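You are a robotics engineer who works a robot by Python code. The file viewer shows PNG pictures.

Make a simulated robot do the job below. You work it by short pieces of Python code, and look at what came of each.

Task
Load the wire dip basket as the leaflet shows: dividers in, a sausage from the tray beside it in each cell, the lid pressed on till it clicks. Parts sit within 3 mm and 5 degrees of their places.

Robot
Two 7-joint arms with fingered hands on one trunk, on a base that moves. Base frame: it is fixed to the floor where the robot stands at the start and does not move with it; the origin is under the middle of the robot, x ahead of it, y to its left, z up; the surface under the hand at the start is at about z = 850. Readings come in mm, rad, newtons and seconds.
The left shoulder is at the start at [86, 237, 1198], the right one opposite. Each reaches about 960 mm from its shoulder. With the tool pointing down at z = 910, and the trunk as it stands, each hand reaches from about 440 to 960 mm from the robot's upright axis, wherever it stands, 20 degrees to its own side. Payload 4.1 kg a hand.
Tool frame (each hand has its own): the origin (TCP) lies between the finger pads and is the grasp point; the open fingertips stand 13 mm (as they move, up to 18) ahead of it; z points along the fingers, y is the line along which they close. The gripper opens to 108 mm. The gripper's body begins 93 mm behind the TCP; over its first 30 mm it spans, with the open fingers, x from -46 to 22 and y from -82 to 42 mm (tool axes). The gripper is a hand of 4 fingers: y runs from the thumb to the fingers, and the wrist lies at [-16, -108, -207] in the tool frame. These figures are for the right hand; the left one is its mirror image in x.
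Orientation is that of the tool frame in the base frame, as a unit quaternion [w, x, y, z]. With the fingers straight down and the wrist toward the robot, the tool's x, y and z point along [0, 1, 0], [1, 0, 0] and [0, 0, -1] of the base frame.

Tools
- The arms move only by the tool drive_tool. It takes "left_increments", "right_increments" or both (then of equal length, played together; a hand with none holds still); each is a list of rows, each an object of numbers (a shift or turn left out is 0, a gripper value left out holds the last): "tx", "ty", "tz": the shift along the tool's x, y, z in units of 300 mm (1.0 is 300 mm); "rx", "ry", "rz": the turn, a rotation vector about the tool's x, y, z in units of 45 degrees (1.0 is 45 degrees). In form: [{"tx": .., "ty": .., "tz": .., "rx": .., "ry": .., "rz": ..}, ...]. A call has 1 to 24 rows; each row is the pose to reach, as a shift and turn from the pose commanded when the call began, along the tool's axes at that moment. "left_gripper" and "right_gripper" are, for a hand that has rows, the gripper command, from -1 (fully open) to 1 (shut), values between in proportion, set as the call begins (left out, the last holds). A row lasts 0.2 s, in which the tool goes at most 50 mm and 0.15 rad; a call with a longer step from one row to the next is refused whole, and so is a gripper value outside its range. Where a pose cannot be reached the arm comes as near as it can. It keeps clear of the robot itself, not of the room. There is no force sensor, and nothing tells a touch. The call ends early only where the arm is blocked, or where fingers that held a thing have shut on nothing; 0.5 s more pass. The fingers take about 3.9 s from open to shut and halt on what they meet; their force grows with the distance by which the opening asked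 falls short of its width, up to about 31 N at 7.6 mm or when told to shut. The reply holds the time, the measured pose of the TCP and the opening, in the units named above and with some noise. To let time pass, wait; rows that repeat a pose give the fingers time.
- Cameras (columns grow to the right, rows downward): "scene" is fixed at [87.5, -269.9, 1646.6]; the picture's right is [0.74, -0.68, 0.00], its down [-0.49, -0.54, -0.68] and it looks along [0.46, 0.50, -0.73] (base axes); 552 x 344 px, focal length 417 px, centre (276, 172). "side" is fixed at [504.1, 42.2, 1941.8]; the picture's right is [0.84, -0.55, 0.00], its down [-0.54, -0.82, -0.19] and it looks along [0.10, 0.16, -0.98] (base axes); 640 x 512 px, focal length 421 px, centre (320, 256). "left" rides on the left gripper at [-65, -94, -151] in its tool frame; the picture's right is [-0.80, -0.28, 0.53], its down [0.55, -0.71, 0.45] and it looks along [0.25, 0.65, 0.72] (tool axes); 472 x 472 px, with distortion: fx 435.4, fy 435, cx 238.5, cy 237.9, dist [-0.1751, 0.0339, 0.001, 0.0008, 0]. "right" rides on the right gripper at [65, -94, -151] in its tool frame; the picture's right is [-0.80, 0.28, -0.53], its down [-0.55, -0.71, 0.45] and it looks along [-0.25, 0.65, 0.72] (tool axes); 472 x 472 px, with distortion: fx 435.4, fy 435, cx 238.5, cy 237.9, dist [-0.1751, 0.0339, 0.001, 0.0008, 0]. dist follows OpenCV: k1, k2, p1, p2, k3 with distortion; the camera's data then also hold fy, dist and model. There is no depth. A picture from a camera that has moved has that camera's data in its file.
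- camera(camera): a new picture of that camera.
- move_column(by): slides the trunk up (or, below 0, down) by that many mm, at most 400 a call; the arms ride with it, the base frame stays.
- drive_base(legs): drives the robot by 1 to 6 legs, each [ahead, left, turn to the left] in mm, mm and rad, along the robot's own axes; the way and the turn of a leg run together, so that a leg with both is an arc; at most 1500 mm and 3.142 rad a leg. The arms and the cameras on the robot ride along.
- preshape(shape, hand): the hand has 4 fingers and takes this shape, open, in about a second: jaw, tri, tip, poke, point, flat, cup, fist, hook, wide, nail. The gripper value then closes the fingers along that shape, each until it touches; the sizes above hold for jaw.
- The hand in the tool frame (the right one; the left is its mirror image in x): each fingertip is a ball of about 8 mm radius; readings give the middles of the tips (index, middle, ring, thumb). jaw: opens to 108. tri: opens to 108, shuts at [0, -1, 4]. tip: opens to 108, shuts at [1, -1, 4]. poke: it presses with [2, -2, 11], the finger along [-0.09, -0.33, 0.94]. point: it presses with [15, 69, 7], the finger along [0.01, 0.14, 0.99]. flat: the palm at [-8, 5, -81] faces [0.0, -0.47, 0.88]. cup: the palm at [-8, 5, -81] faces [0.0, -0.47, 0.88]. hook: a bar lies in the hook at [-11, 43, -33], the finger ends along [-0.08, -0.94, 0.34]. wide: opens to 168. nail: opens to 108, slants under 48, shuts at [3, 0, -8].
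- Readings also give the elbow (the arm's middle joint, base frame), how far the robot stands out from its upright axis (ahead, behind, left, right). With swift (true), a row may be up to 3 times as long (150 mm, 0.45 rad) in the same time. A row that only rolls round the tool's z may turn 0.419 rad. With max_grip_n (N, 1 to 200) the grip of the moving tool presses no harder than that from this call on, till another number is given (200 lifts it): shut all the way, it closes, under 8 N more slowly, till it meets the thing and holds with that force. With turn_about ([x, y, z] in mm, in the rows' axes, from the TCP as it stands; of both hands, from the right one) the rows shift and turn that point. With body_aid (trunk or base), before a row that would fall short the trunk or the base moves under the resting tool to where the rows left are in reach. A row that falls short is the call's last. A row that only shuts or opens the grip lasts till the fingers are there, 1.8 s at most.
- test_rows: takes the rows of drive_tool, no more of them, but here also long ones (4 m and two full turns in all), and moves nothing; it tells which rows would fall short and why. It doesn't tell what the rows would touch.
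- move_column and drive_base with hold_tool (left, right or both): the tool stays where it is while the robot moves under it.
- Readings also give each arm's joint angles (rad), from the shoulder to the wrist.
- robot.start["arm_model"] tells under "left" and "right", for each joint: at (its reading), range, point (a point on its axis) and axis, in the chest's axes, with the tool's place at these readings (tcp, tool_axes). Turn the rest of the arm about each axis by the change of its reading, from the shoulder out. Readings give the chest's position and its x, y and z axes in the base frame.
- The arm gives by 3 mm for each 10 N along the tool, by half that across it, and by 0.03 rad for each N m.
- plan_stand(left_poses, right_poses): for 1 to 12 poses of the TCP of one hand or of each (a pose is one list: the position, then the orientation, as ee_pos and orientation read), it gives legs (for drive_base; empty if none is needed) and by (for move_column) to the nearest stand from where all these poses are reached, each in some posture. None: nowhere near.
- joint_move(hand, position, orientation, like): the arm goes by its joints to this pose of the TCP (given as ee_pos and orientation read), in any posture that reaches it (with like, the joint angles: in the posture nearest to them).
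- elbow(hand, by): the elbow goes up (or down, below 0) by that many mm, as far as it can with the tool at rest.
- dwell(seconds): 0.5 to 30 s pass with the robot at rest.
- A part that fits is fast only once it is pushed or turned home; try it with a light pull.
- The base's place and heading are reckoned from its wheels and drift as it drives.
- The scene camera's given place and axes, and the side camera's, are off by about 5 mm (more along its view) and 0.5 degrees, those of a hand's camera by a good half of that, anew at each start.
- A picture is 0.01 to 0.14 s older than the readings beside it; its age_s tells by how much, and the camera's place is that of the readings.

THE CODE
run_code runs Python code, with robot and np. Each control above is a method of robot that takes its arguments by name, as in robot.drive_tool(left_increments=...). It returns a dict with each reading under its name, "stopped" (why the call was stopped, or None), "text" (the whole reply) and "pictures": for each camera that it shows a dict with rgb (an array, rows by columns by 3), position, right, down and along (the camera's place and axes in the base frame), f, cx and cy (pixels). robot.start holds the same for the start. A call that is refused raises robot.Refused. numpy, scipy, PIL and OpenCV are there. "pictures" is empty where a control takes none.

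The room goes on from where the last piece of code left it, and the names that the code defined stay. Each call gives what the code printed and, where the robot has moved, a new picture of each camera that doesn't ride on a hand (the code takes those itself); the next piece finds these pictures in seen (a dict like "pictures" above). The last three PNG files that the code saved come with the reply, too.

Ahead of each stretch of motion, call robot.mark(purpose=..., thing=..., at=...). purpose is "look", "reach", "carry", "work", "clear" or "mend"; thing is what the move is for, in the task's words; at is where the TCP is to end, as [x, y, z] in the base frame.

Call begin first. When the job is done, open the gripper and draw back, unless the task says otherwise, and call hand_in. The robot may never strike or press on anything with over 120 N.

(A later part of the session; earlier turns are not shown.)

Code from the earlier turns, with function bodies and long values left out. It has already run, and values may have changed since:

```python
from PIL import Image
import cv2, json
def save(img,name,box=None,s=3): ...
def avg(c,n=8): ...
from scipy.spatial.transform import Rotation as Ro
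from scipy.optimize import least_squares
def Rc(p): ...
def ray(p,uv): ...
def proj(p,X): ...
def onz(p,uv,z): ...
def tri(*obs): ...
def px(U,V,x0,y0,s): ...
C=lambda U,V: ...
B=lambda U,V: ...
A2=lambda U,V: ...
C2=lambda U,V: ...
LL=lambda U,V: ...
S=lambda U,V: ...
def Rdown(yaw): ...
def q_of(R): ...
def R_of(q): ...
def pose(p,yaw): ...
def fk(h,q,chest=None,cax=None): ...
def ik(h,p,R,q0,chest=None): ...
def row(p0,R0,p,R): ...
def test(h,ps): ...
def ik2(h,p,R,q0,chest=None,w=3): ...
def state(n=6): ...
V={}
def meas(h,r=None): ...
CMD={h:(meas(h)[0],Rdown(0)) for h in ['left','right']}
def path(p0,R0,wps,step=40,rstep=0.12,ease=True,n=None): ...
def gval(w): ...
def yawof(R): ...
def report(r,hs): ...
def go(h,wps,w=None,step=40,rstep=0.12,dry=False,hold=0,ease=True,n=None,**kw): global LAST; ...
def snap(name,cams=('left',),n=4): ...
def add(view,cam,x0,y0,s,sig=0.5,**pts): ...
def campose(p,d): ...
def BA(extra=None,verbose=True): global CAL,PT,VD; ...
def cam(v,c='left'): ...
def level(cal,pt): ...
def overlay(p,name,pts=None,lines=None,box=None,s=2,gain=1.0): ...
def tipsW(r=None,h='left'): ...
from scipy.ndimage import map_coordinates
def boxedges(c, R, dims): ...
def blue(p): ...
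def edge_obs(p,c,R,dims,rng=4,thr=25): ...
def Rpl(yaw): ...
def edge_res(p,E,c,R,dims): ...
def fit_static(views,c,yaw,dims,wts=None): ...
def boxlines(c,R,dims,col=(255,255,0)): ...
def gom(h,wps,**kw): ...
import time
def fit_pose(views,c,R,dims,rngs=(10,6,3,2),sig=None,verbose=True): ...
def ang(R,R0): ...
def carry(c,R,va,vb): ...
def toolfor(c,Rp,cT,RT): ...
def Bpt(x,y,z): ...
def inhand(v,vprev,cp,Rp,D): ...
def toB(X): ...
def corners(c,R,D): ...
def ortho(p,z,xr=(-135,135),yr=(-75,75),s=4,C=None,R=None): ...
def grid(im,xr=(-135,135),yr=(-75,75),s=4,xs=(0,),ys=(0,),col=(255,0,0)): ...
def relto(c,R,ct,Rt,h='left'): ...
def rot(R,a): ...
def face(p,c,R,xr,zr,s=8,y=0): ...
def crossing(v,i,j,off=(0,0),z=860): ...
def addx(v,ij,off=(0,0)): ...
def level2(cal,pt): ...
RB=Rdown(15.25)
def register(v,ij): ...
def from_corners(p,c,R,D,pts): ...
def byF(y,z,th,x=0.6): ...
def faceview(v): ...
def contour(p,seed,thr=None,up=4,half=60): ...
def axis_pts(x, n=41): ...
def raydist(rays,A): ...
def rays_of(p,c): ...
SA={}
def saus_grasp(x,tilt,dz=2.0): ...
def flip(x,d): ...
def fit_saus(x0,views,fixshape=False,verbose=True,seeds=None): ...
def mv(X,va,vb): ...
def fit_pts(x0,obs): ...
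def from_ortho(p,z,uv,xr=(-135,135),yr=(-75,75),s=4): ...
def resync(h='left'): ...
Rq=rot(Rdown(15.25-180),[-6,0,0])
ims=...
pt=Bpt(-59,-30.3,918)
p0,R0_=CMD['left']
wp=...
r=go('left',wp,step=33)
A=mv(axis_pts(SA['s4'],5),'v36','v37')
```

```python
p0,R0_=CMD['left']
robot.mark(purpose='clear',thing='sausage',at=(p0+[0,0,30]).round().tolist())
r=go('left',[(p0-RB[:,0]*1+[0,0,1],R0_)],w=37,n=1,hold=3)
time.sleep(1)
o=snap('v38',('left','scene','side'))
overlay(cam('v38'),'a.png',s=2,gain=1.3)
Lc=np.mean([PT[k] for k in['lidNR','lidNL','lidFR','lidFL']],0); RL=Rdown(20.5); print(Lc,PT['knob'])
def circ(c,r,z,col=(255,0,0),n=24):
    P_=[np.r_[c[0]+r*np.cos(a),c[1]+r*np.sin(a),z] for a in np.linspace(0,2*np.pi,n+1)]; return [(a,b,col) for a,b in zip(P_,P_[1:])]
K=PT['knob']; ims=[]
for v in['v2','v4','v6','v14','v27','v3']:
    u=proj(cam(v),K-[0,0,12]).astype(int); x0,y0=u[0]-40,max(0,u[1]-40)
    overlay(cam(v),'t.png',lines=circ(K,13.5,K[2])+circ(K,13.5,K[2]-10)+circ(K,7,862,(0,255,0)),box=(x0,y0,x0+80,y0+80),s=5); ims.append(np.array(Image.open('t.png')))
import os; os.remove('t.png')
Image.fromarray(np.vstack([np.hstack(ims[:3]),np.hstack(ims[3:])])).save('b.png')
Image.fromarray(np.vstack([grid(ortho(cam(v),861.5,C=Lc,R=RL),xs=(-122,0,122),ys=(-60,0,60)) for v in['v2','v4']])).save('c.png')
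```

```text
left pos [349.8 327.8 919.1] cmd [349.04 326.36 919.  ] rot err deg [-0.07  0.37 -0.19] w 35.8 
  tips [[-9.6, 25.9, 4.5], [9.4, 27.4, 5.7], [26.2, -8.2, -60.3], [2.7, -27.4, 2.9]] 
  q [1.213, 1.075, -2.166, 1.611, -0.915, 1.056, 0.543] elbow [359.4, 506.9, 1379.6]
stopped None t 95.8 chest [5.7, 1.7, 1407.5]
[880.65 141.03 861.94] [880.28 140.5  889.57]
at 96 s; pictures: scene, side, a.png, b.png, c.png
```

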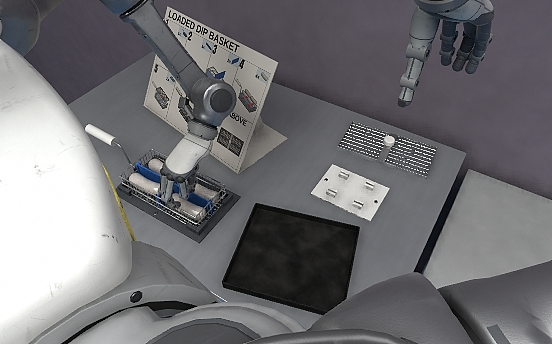

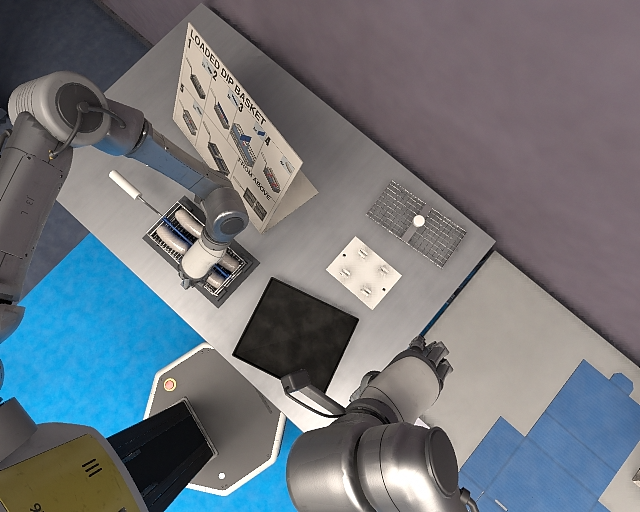

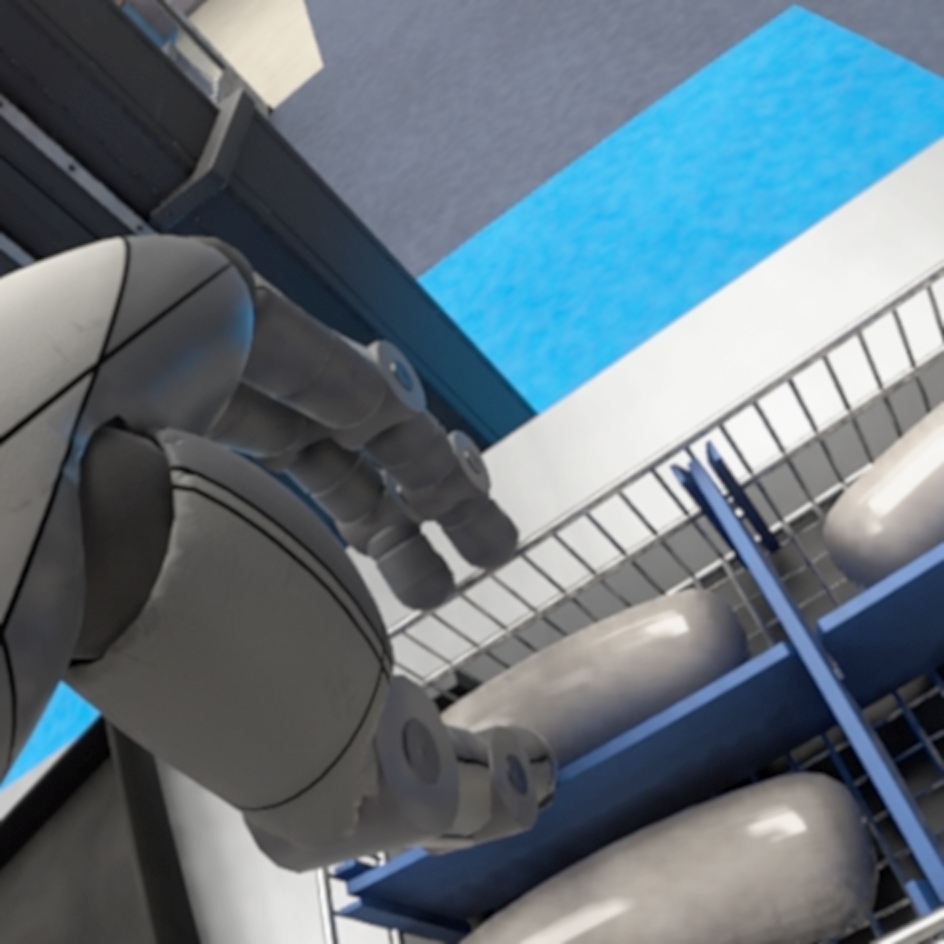

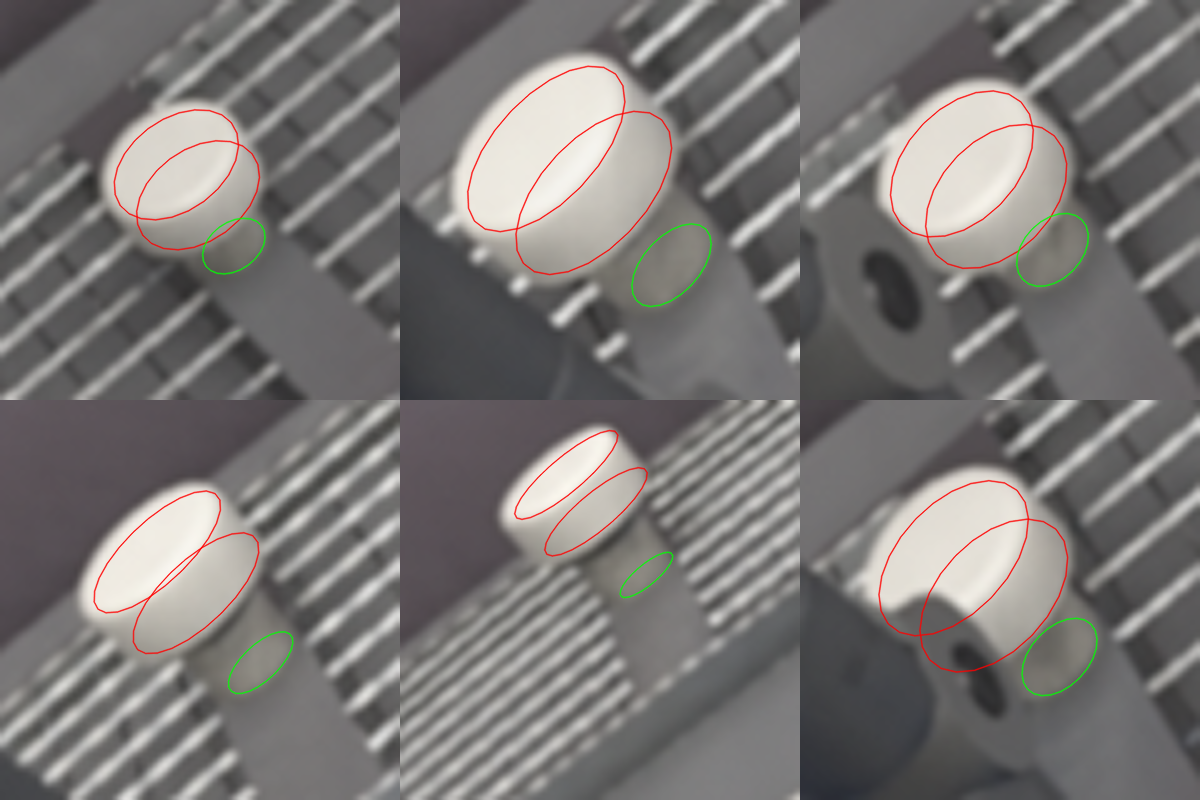

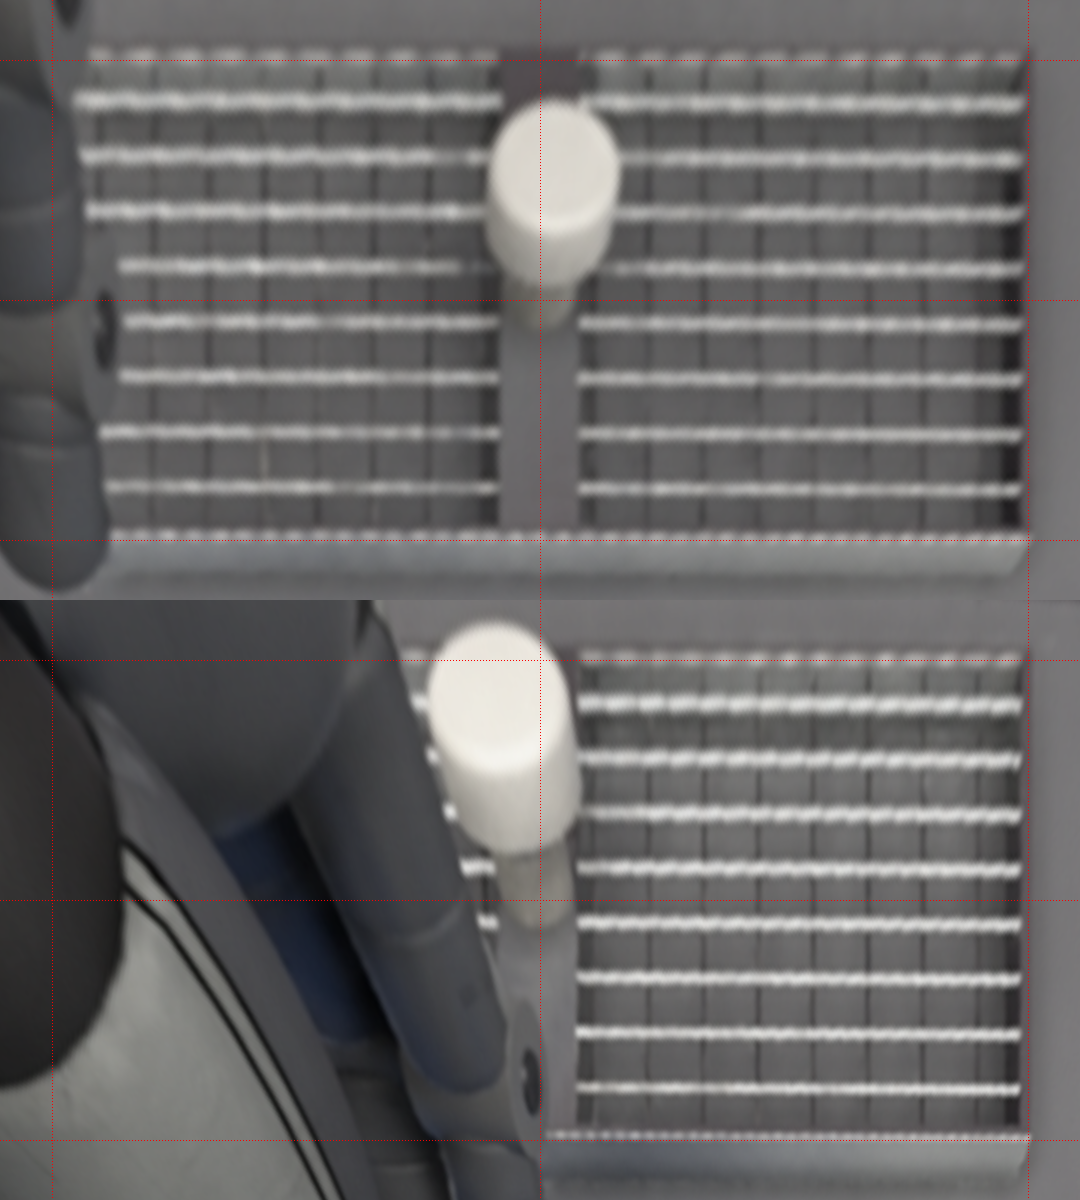

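```python
RL=Rdown(20.3); K=np.array([880.3,141.0,889.8])
robot.mark(purpose='reach',thing='lid',at=[880,141,886])
p0,R0_=CMD['left']
wpA=[(p0+[3,-10,28],R0_),([450,175,975],Rdown(-115)),([560,120,1000],Rdown(-70))]
wpB=[([720,115,1050],Rdown(-15)),([850,130,1090],RL)]
test('left',wpA+wpB)
r=go('left',wpA,step=42,rstep=.13,w=48)
o=snap('v39',('left','scene','side'))
go('left',wpB,step=42,rstep=.13,dry=True)
Image.fromarray(np.vstack([grid(ortho(cam('v39',c),877),xs=(-118,0,118),ys=(-55,0,55)) for c in['side','scene']])).save('c.png')
```

```text
left hand would fall short: row 5 (row 5: joint 3 at its end (1 is at the shoulder); short by 103.0 mm and 4.206 rad; another posture of the arm reaches the last pose; with body_aid the robot looks for a place from which the rows are in reach)
left fingertips at the last pose, as now bent (base frame): [[878.0, 130.0, 1086.0], [872.0, 148.0, 1085.0], [833.0, 153.0, 1150.0], [824.0, 123.0, 1087.0]]
left pos [560.3 119.7 999.3] cmd [ 560.  120. 1000.] rot err deg [-0.11 -0.02  0.15] w 44.4 
  tips [[-9.5, 31.8, 4.7], [9.1, 32.1, 5.2], [26.2, -8.2, -60.3], [3.2, -31.9, 2.2]] 
  q [1.44, 0.935, -2.147, 1.731, -0.461, 0.082, 1.847] elbow [411.4, 449.5, 1429.8]
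stopped None t 99.5 chest [6.1, 1.1, 1407.5]
14 every row is in reach
left fingertips at the last pose, as now bent (base frame): [[883.0, 132.0, 1085.0], [877.0, 150.0, 1085.0], [833.0, 153.0, 1150.0], [819.0, 122.0, 1087.0]]
at 99 s; pictures: scene, side, c.png
```

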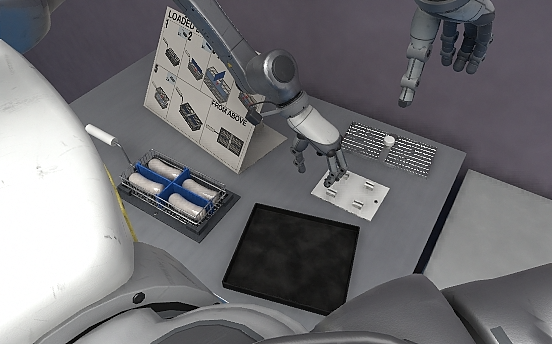

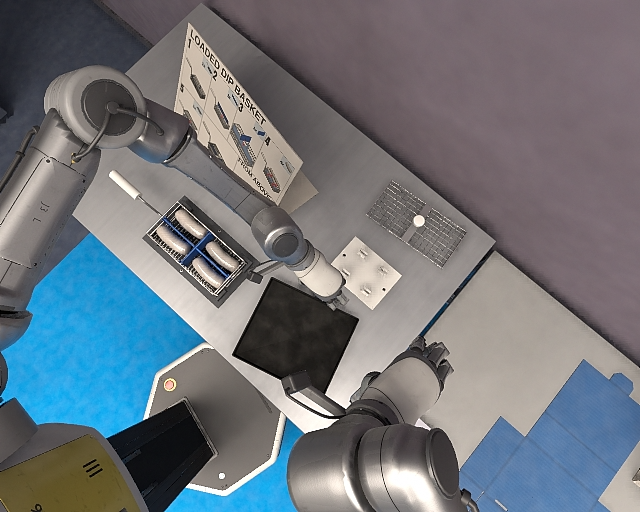

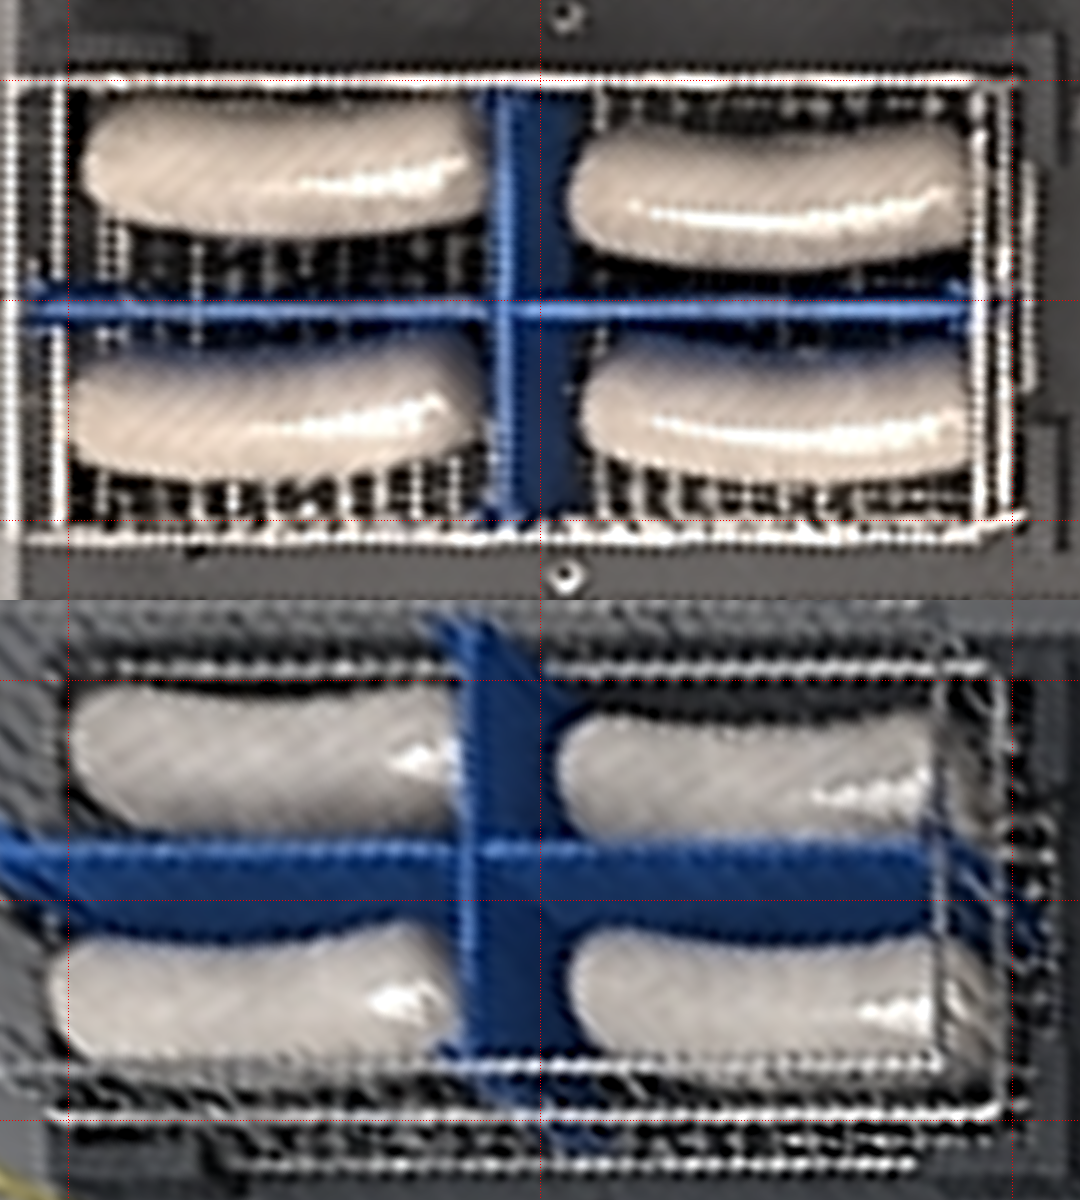

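```python
r=go('left',wpB,step=42,rstep=.13)
assert r['stopped'] is None and np.linalg.norm(meas('left')[0]-[850,130,1090])<6
r=robot.move_column(by=-150); LAST=r
CMD['left']=(CMD['left'][0]-[0,0,150],CMD['left'][1]); CMD['left']=resync(); report(r,['left'])
o=snap('v40',('left','scene','side'))
pk=np.r_[K[:2],886]+RL[:,1]*0.5
go('left',[(pk+[-3,-1,30],RL),(pk,RL)],step=20,dry=True)
overlay(cam('v40'),'a.png',list(PT.values()),lines=circ(K,15,K[2]),s=2)
```

```text
left pos [ 850.7  131.7 1089.6] cmd [ 850.  130. 1090.] rot err deg [ 0.07  0.09 -0.19] w 44.4 
  tips [[-9.5, 31.8, 4.7], [9.1, 32.1, 5.2], [26.2, -8.2, -60.3], [3.2, -31.9, 2.2]] 
  q [1.658, 0.469, -2.149, 1.162, 1.258, -0.77, 1.73] elbow [477.5, 263.6, 1461.4]
stopped None t 103.4 chest [6.1, -0.4, 1410.1]
resync [0.41 1.62 0.14] [-0.02 -0.01 -0.  ] rms 0.4240072356695479
left pos [849.8 132.5 940.9] cmd [850.41 131.62 940.14] rot err deg [ 0.07  0.11 -0.19] w 44.4 
  tips [[-9.5, 31.8, 4.7], [9.1, 32.1, 5.2], [26.2, -8.2, -60.3], [3.2, -31.9, 2.2]] 
  q [1.658, 0.469, -2.143, 1.161, 1.26, -0.771, 1.724] elbow [472.5, 264.6, 1307.5]
stopped None t 105.8 chest [6.1, -1.1, 1260.6]
6 every row is in reach
left fingertips at the last pose, as now bent (base frame): [[914.0, 143.0, 881.0], [908.0, 161.0, 881.0], [864.0, 164.0, 946.0], [850.0, 133.0, 883.0]]
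at 106 s; pictures: scene, side, a.png
```

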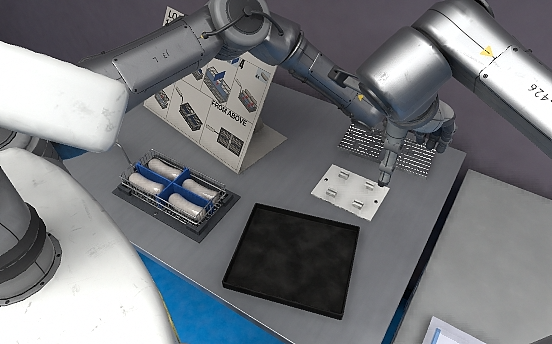

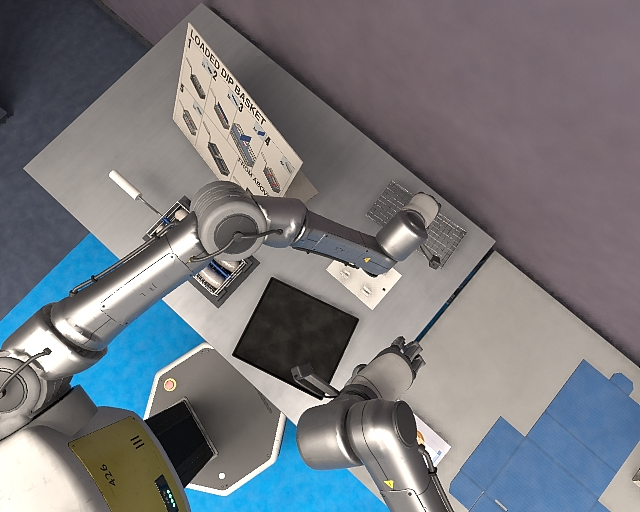

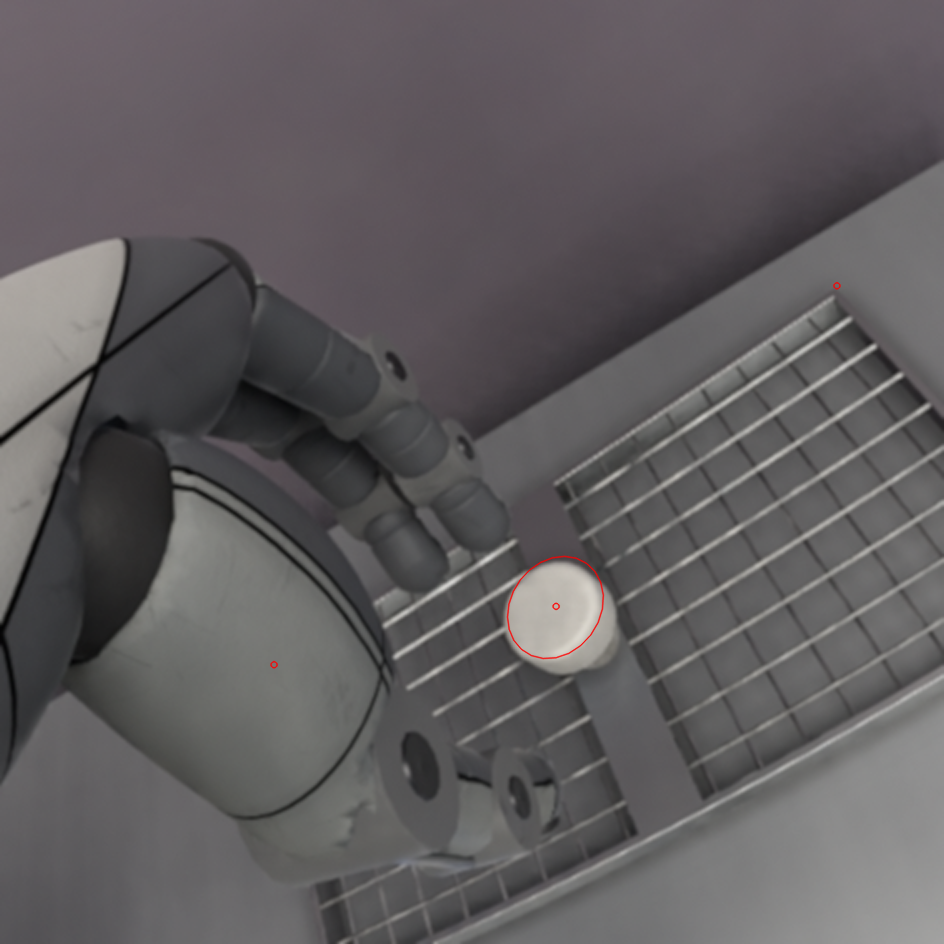

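```python
k2=onz(cam('v40'),(553/2,610/2),889.3); print(k2)
pk=np.r_[(K[:2]+k2[:2])/2,886]+RL[:,1]*1.2
r=go('left',[(pk+[-3,-1,30],RL),(pk,RL)],step=20)
time.sleep(.5)
o=snap('v41',('left',))
overlay(cam('v41'),'a.png',list(tipsW()),lines=circ(K,15,K[2]),s=2)
r=go('left',[],w=0,max_grip_n=18)
time.sleep(.7)
o=snap('v42',('left','scene','side'))
overlay(cam('v42'),'b.png',list(tipsW()),lines=circ(K,15,K[2]),s=2)
```

```text
[879.54 141.65 889.3 ]
left pos [882.  142.4 886.9] cmd [881.05 141.74 886.  ] rot err deg [ 0.07  0.09 -0.19] w 44.4 
  tips [[-9.5, 31.8, 4.7], [9.1, 32.1, 5.2], [26.2, -8.2, -60.3], [3.2, -31.9, 2.2]] 
  q [1.494, 0.326, -2.094, 0.792, 1.354, -0.723, 1.497] elbow [469.7, 230.6, 1231.7]
stopped None t 107.5 chest [6.6, -1.1, 1260.6]
left pos [881.6 142.1 885.3] cmd [881.05 141.74 886.  ] rot err deg [ 0.07  0.09 -0.19] w 18.4 
  tips [[-10.7, 14.1, 4.8], [9.3, 14.9, 4.0], [26.7, -5.2, -69.6], [1.4, -23.0, 3.6]] 
  q [1.496, 0.328, -2.096, 0.803, 1.349, -0.723, 1.508] elbow [470.5, 232.2, 1232.2]
stopped None t 110.2 chest [6.7, -0.6, 1259.3]
at 110 s; pictures: scene, side, a.png, b.png
```

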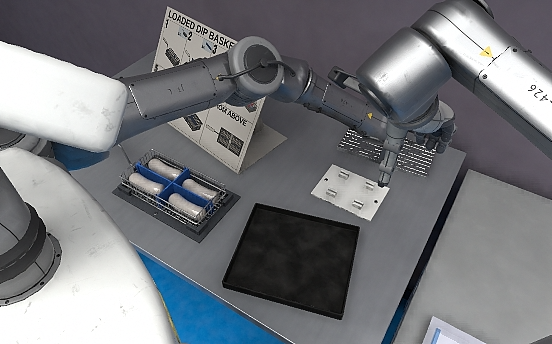

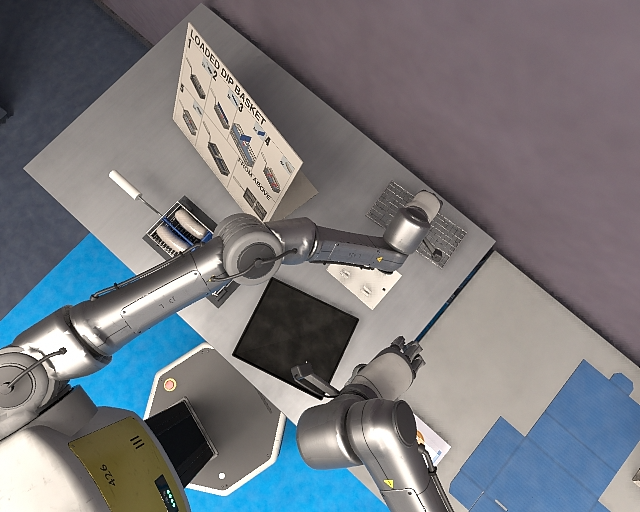

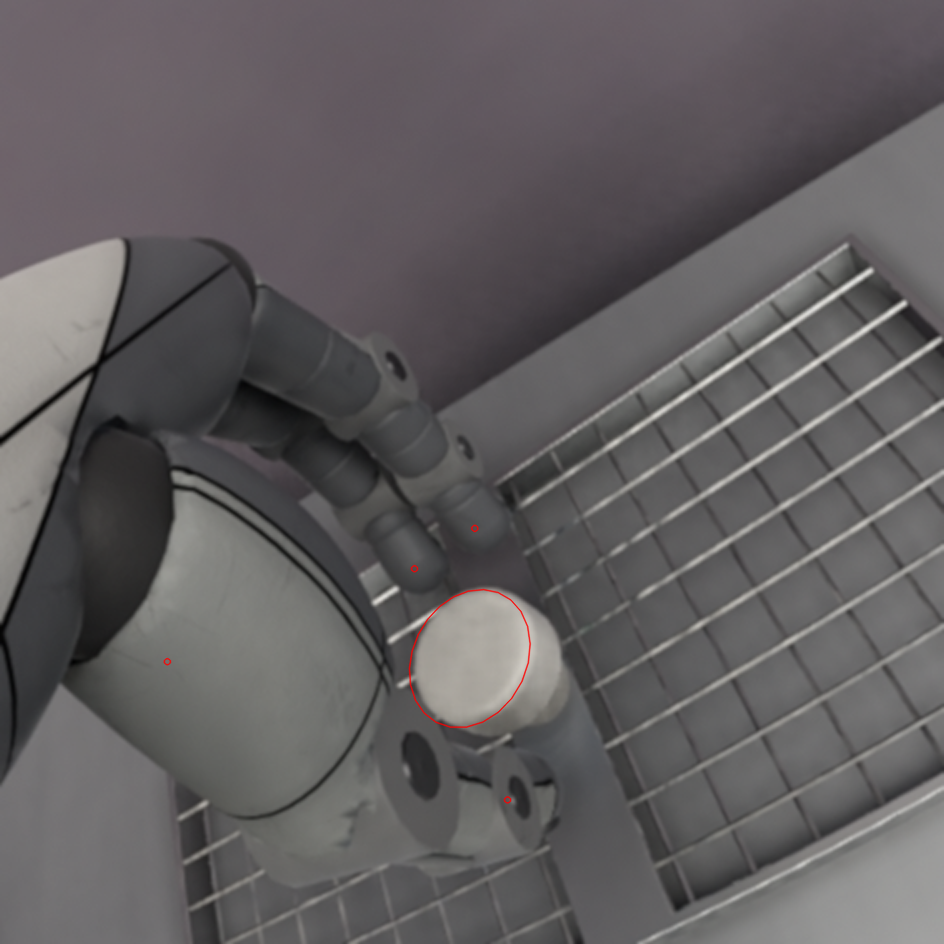

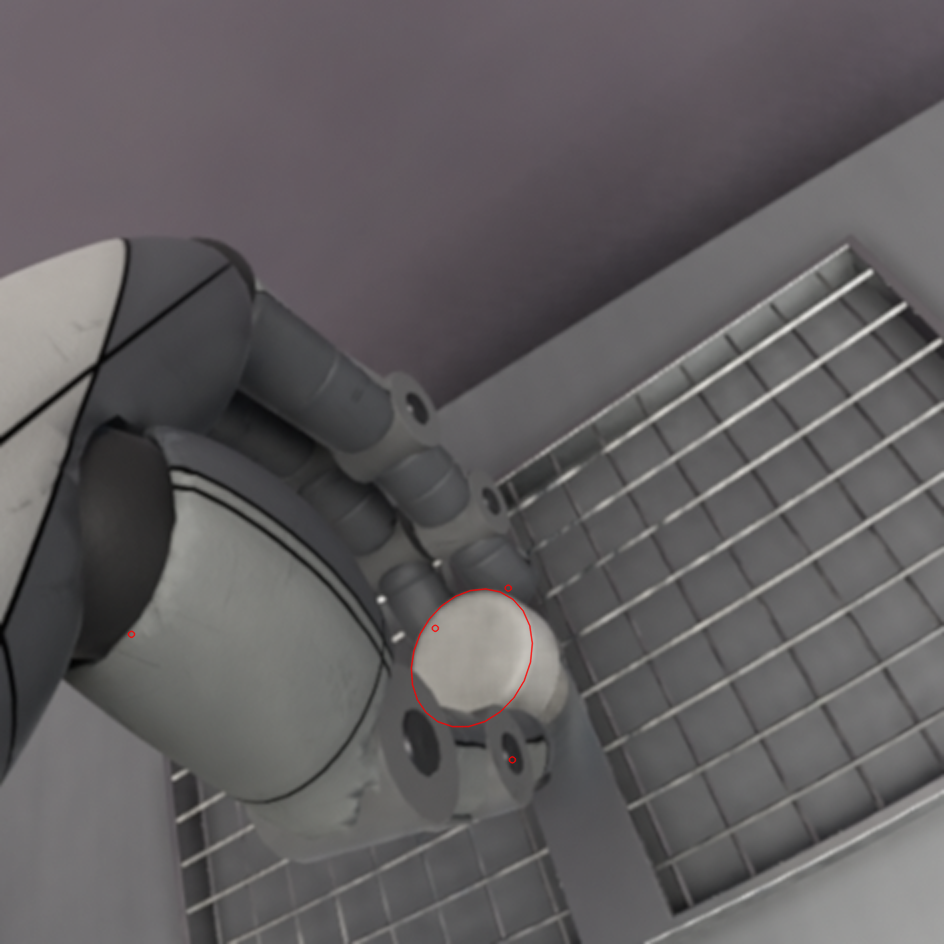

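```python
robot.mark(purpose='carry',thing='lid',at=Bpt(0,2,938).round().tolist())
r=robot.move_column(by=150); LAST=r
CMD['left']=(CMD['left'][0]+[0,0,150],CMD['left'][1]); CMD['left']=resync(); report(r,['left'])
time.sleep(.5)
o=snap('v43',('left','scene','side'))
overlay(cam('v43'),'a.png',s=2)
Lc=np.r_[K[:2],861]
Image.fromarray(np.vstack([grid(ortho(cam(v),860.5,C=Lc,R=RL),xs=(-122,0,122),ys=(-60,0,60)) for v in['v40','v42']])).save('c.png')
```

```text
resync [ 0.33 -0.45  0.2 ] [ 0.06 -0.01  0.03] rms 0.42896107226619196
left pos [ 880.   140.7 1033.8] cmd [ 881.37  141.29 1036.2 ] rot err deg [ 0.06  0.2  -0.16] w 17.8 
  tips [[-10.0, 13.5, 3.9], [9.3, 14.9, 4.0], [27.4, -5.4, -71.5], [0.8, -22.2, 3.8]] 
  q [1.499, 0.325, -2.117, 0.803, 1.361, -0.71, 1.517] elbow [472.6, 230.8, 1382.3]
stopped None t 112.5 chest [7.4, -0.8, 1412.0]
at 112 s; pictures: scene, side, a.png, c.png
```

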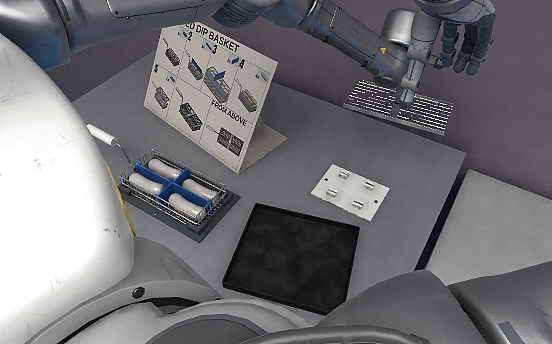

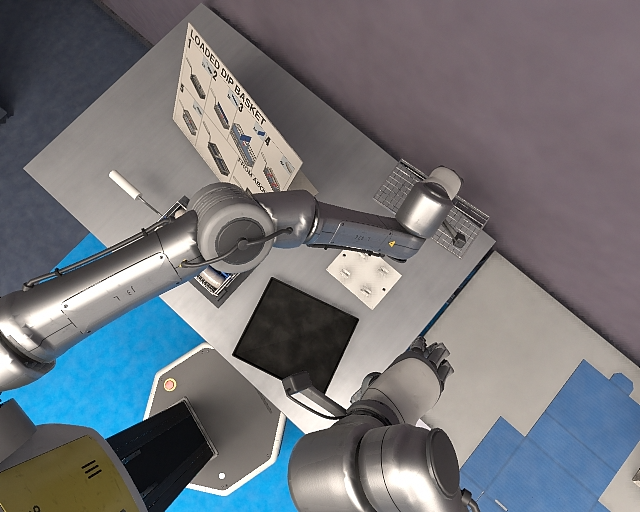

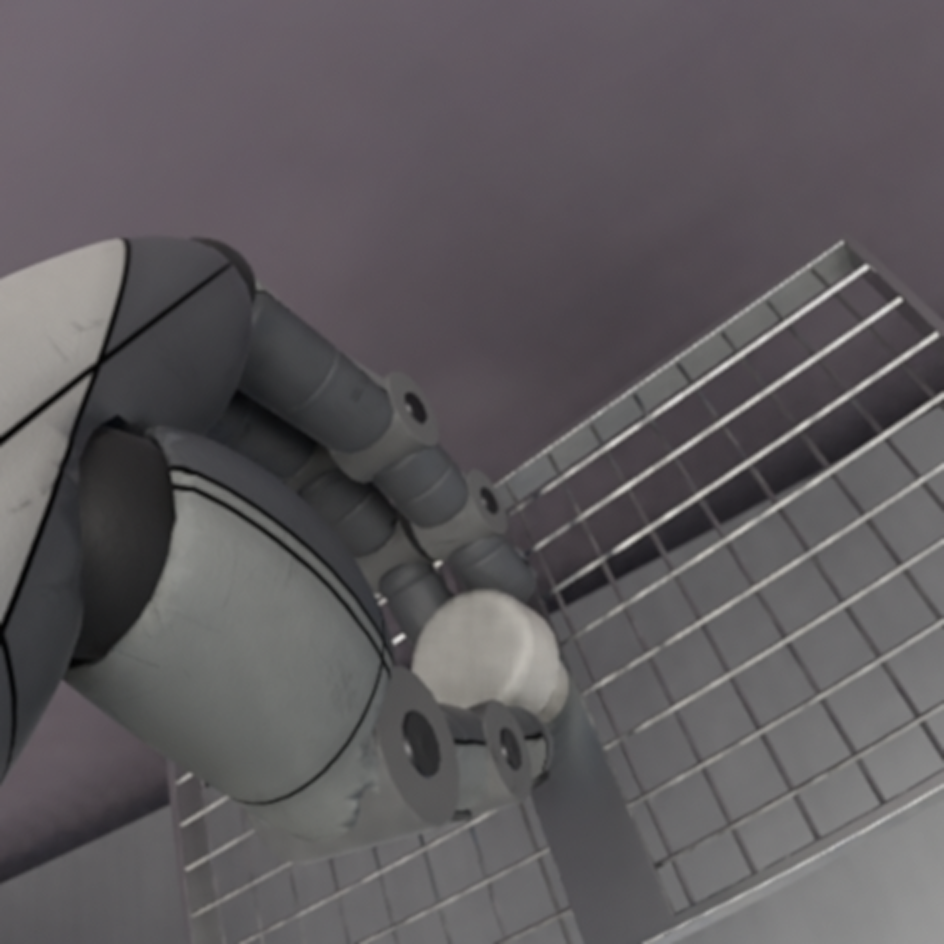

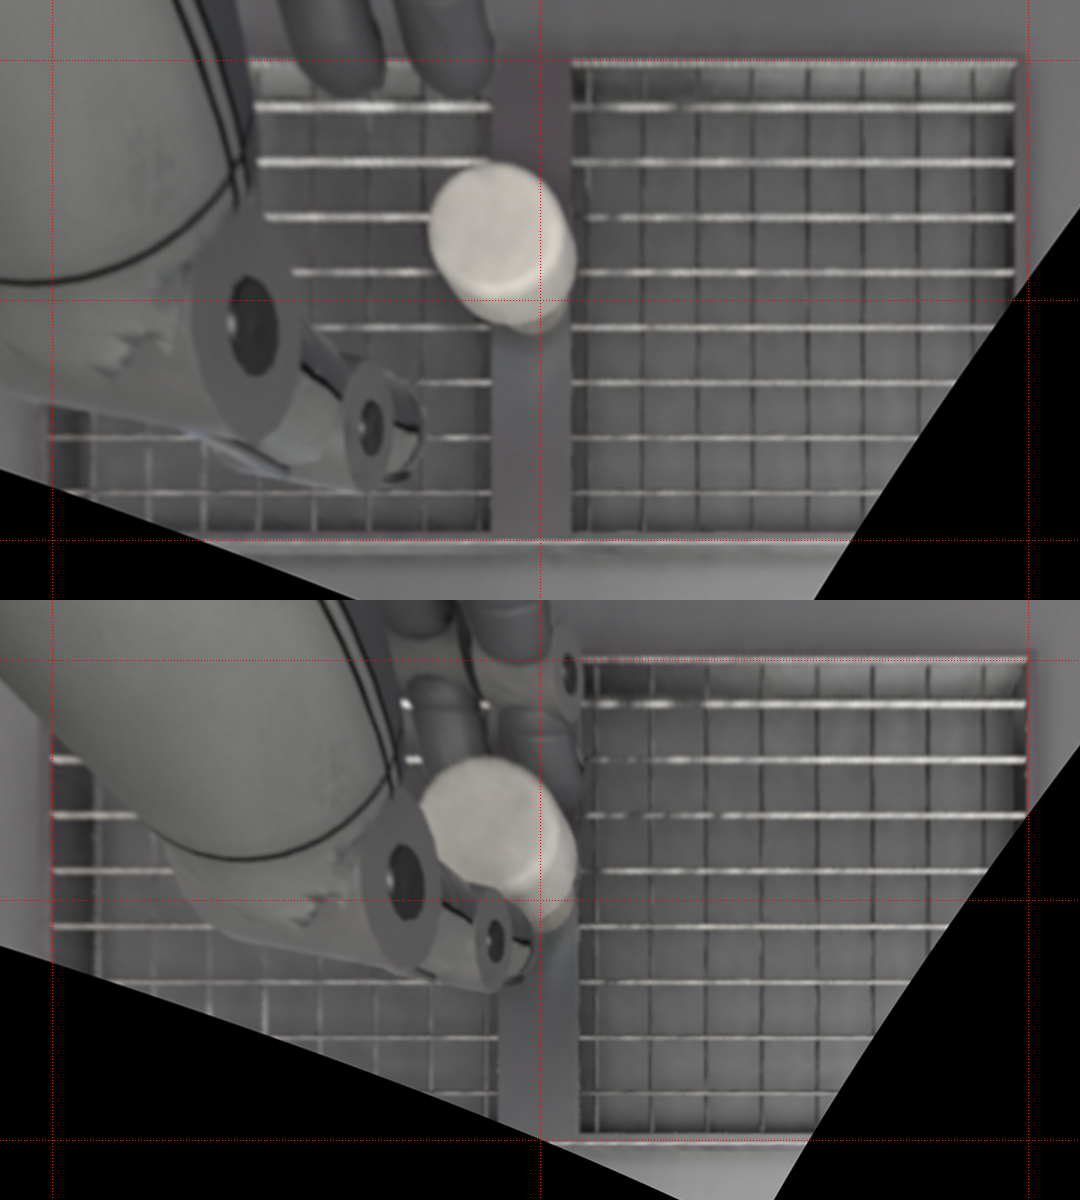

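```python
from matplotlib.path import Path as MPath
```

```text
Traceback (most recent call last):
  File "code68", line 2, in <module>
    from matplotlib.path import Path as MPath
ModuleNotFoundError: No module named 'matplotlib'
at 112 s; pictures: none, as the robot has not moved
```

```python
HAND=np.zeros((472,472),np.uint8)
cv2.fillPoly(HAND,[(np.array([(0,260),(230,225),(450,385),(520,480),(585,680),(560,790),(470,835),(300,875),(200,795),(0,780)])/2).astype(np.int32)],1)
def lid_segments():
    S=[]
    for j in range(-4,4):
        for k in list(range(-8,-1))+list(range(1,8)): S.append(([(k+.5)*13.72,(j+.5)*13.8,0],[1,0,0],1))
    for k in list(range(-8,-1))+list(range(2,8)):
        for j in range(-3,4): S.append(([k*13.72,j*13.8,1.0],[0,1,0],-1 if k<0 else 1))
    return S
def fit_lid(p,c,R,rngs=(4,2.5,1.5),verbose=True):
    G=p['rgb'].astype(float).mean(2); c=np.array(c,float)
    for rg in rngs:
        E=[]
        for x,d,sg in lid_segments():
            x=np.array(x);d=np.array(d,float); X=c+R@x; cc=(X-p['position'])@Rc(p)
            if np.hypot(*cc[:2])>cc[2]: continue
            us=proj(p,X+np.outer(np.linspace(-4,4,9),R@d)); u=us[4]
            if us.min()<6 or us.max()>465 or HAND[us[:,1].astype(int),us[:,0].astype(int)].any(): continue
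            t=us[-1]-us[0]; t/=np.linalg.norm(t); nn=np.array([-t[1],t[0]]); s=np.arange(-rg-2.5,rg+2.51,.125)
            q=us[:,None]+s[None,:,None]*nn; v=map_coordinates(G,[q[...,1]-.5,q[...,0]-.5],order=3,mode='nearest',prefilter=False).mean(0)
            g=sg*(v[20:-20]-(v[:-40]+v[40:])/2); i=np.argmax(g)
            if g[i]<4 or i in(0,len(g)-1): continue
            E.append(np.r_[x,u+s[20+i]*nn,nn])
        E=np.array(E)
        def f(x):
            Rx=R@Ro.from_rotvec(x[3:]/100).as_matrix(); return np.r_[((proj(p,c+R@x[:3]+E[:,:3]@Rx.T)-E[:,3:5])*E[:,5:7]).sum(1)/.25,x/10]
        s_=least_squares(f,np.zeros(6),loss='cauchy',f_scale=rg); c=c+R@s_.x[:3]; R=R@Ro.from_rotvec(s_.x[3:]/100).as_matrix()
    if verbose: print('lid n',len(E),'mad',round(np.median(abs(s_.fun))*.25,3))
    return c,R
for v in['v40','v41','v42']:
    c,R=fit_lid(cam(v),np.r_[K[:2],861],RL); print(v,c,ang(R,RL))
c42,R42=c,R
c43,R43=fit_lid(cam('v43'),*carry(c42,R42,'v42','v43'))
p,R=CMD['left']; cT=R.T@(c43-p); RT=R.T@R43; print(cT,ang(R43,R))
pm,Rm=meas('left'); cT=Rm.T@(c43-pm); RT=Rm.T@R43; print(cT,ang(R43,Rm))
pe,Re=toolfor(Bpt(0,0,934),RB,cT,RT)
wp=[([700,115,1020],CMD['left'][1]),([480,130,990],Re),(pe-RB[:,0]*90+[0,0,14],Re),(pe,Re)]
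go('left',wp+[(pe-[0,0,35],Re)],dry=True,step=38); print(pe)
```

```text
lid n 106 mad 0.058
v40 [878.85 142.25 862.3 ] [ 0.86  0.1  -0.01]
lid n 100 mad 0.104
v41 [880.36 139.4  862.36] [ 0.57 -0.12  0.04]
lid n 100 mad 0.116
v42 [879.63 140.08 862.79] [ 0.6  -0.23  0.1 ]
lid n 81 mad 0.052
[-1.78 -3.07 25.31] [ 1.17 -0.48 -0.64]
[-1.76 -1.51 22.91] [ 1.01 -0.61 -0.79]
22 every row is in reach
left fingertips at the last pose, as now bent (base frame): [[379.0, 388.0, 918.0], [375.0, 406.0, 918.0], [350.0, 418.0, 993.0], [341.0, 389.0, 918.0]]
[363.18 393.96 956.95]
at 112 s; pictures: scene, side
```

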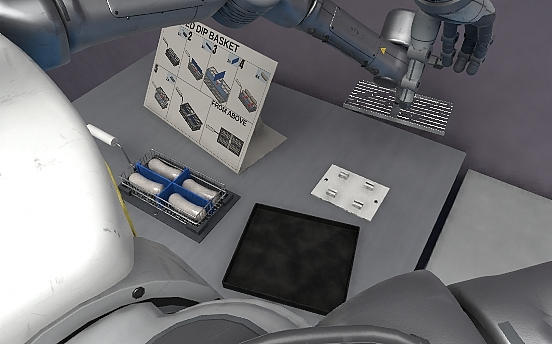

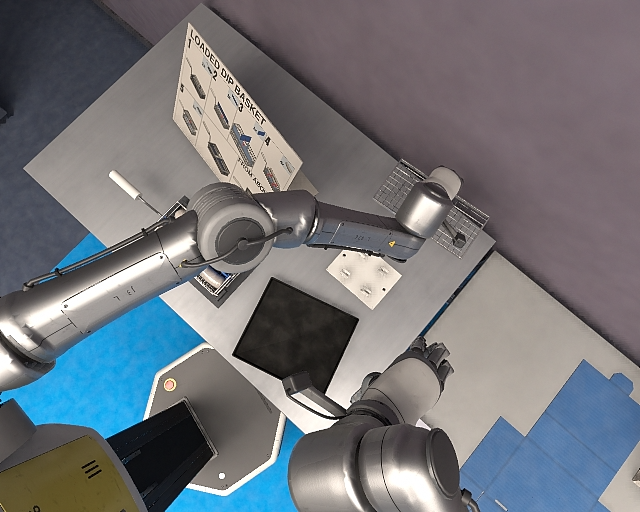

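```python
LB=Ro.from_rotvec(np.radians([-.62,.12,0])).as_matrix()
pe,Re=toolfor(Bpt(0,0,934),RB,cT,RT@LB)
wp=[([700,115,1020],CMD['left'][1]),([480,130,990],Re),(pe-RB[:,0]*90+[0,0,14],Re),(pe,Re)]
r=go('left',wp,step=38)
time.sleep(1)
o=snap('v44',('left','scene','side'))
c44,R44=fit_lid(cam('v44'),*carry(c43,R43,'v43','v44')); print(toB(c44),ang(R44@LB,RB))
pm,Rm=meas('left'); print(Rm.T@(c44-pm),ang(R44,Rm))
def rect(c,R,a,b,z=0,col=(255,255,0)):
    P_=[c+R@np.array([sx*a,sy*b,z]) for sx,sy in[(1,1),(1,-1),(-1,-1),(-1,1),(1,1)]]; return [(p,q,col) for p,q in zip(P_,P_[1:])]
def lidpts(c,R): return [c+R@np.array([k*13.72,(j+.5)*13.8,0]) for k in(-8,-5,-2,2,5,8) for j in range(-4,4)]
overlay(cam('v44'),'a.png',lidpts(c44,R44),lines=rect(Bpt(0,0,908.3),RB,117.7,55.15,col=(0,255,0)),s=2.5)
Image.fromarray(np.vstack([grid(ortho(cam('v44',c),c44[2]+1),xs=(-121.5,0,121.5),ys=(-59,0,59)) for c in['side','scene']])).save('c.png')
```

```text
left pos [363.6 393.8 956.3] cmd [363.41 394.07 956.94] rot err deg [-0.02 -0.17 -0.07] w 18.1 
  tips [[-10.0, 13.5, 3.9], [9.3, 14.9, 4.0], [27.4, -5.4, -71.5], [0.2, -23.3, 2.6]] 
  q [0.855, 1.51, -2.164, 2.304, -0.407, -1.059, 2.334] elbow [195.7, 604.8, 1407.0]
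stopped None t 118.0 chest [5.0, 0.8, 1409.9]
lid n 77 mad 0.121
[  2.13  -0.79 933.52] [-0.68 -0.57  0.92]
[ 0.69 -2.5  22.76] [ 0.48 -1.1   0.05]
at 118 s; pictures: scene, side, a.png, c.png
```

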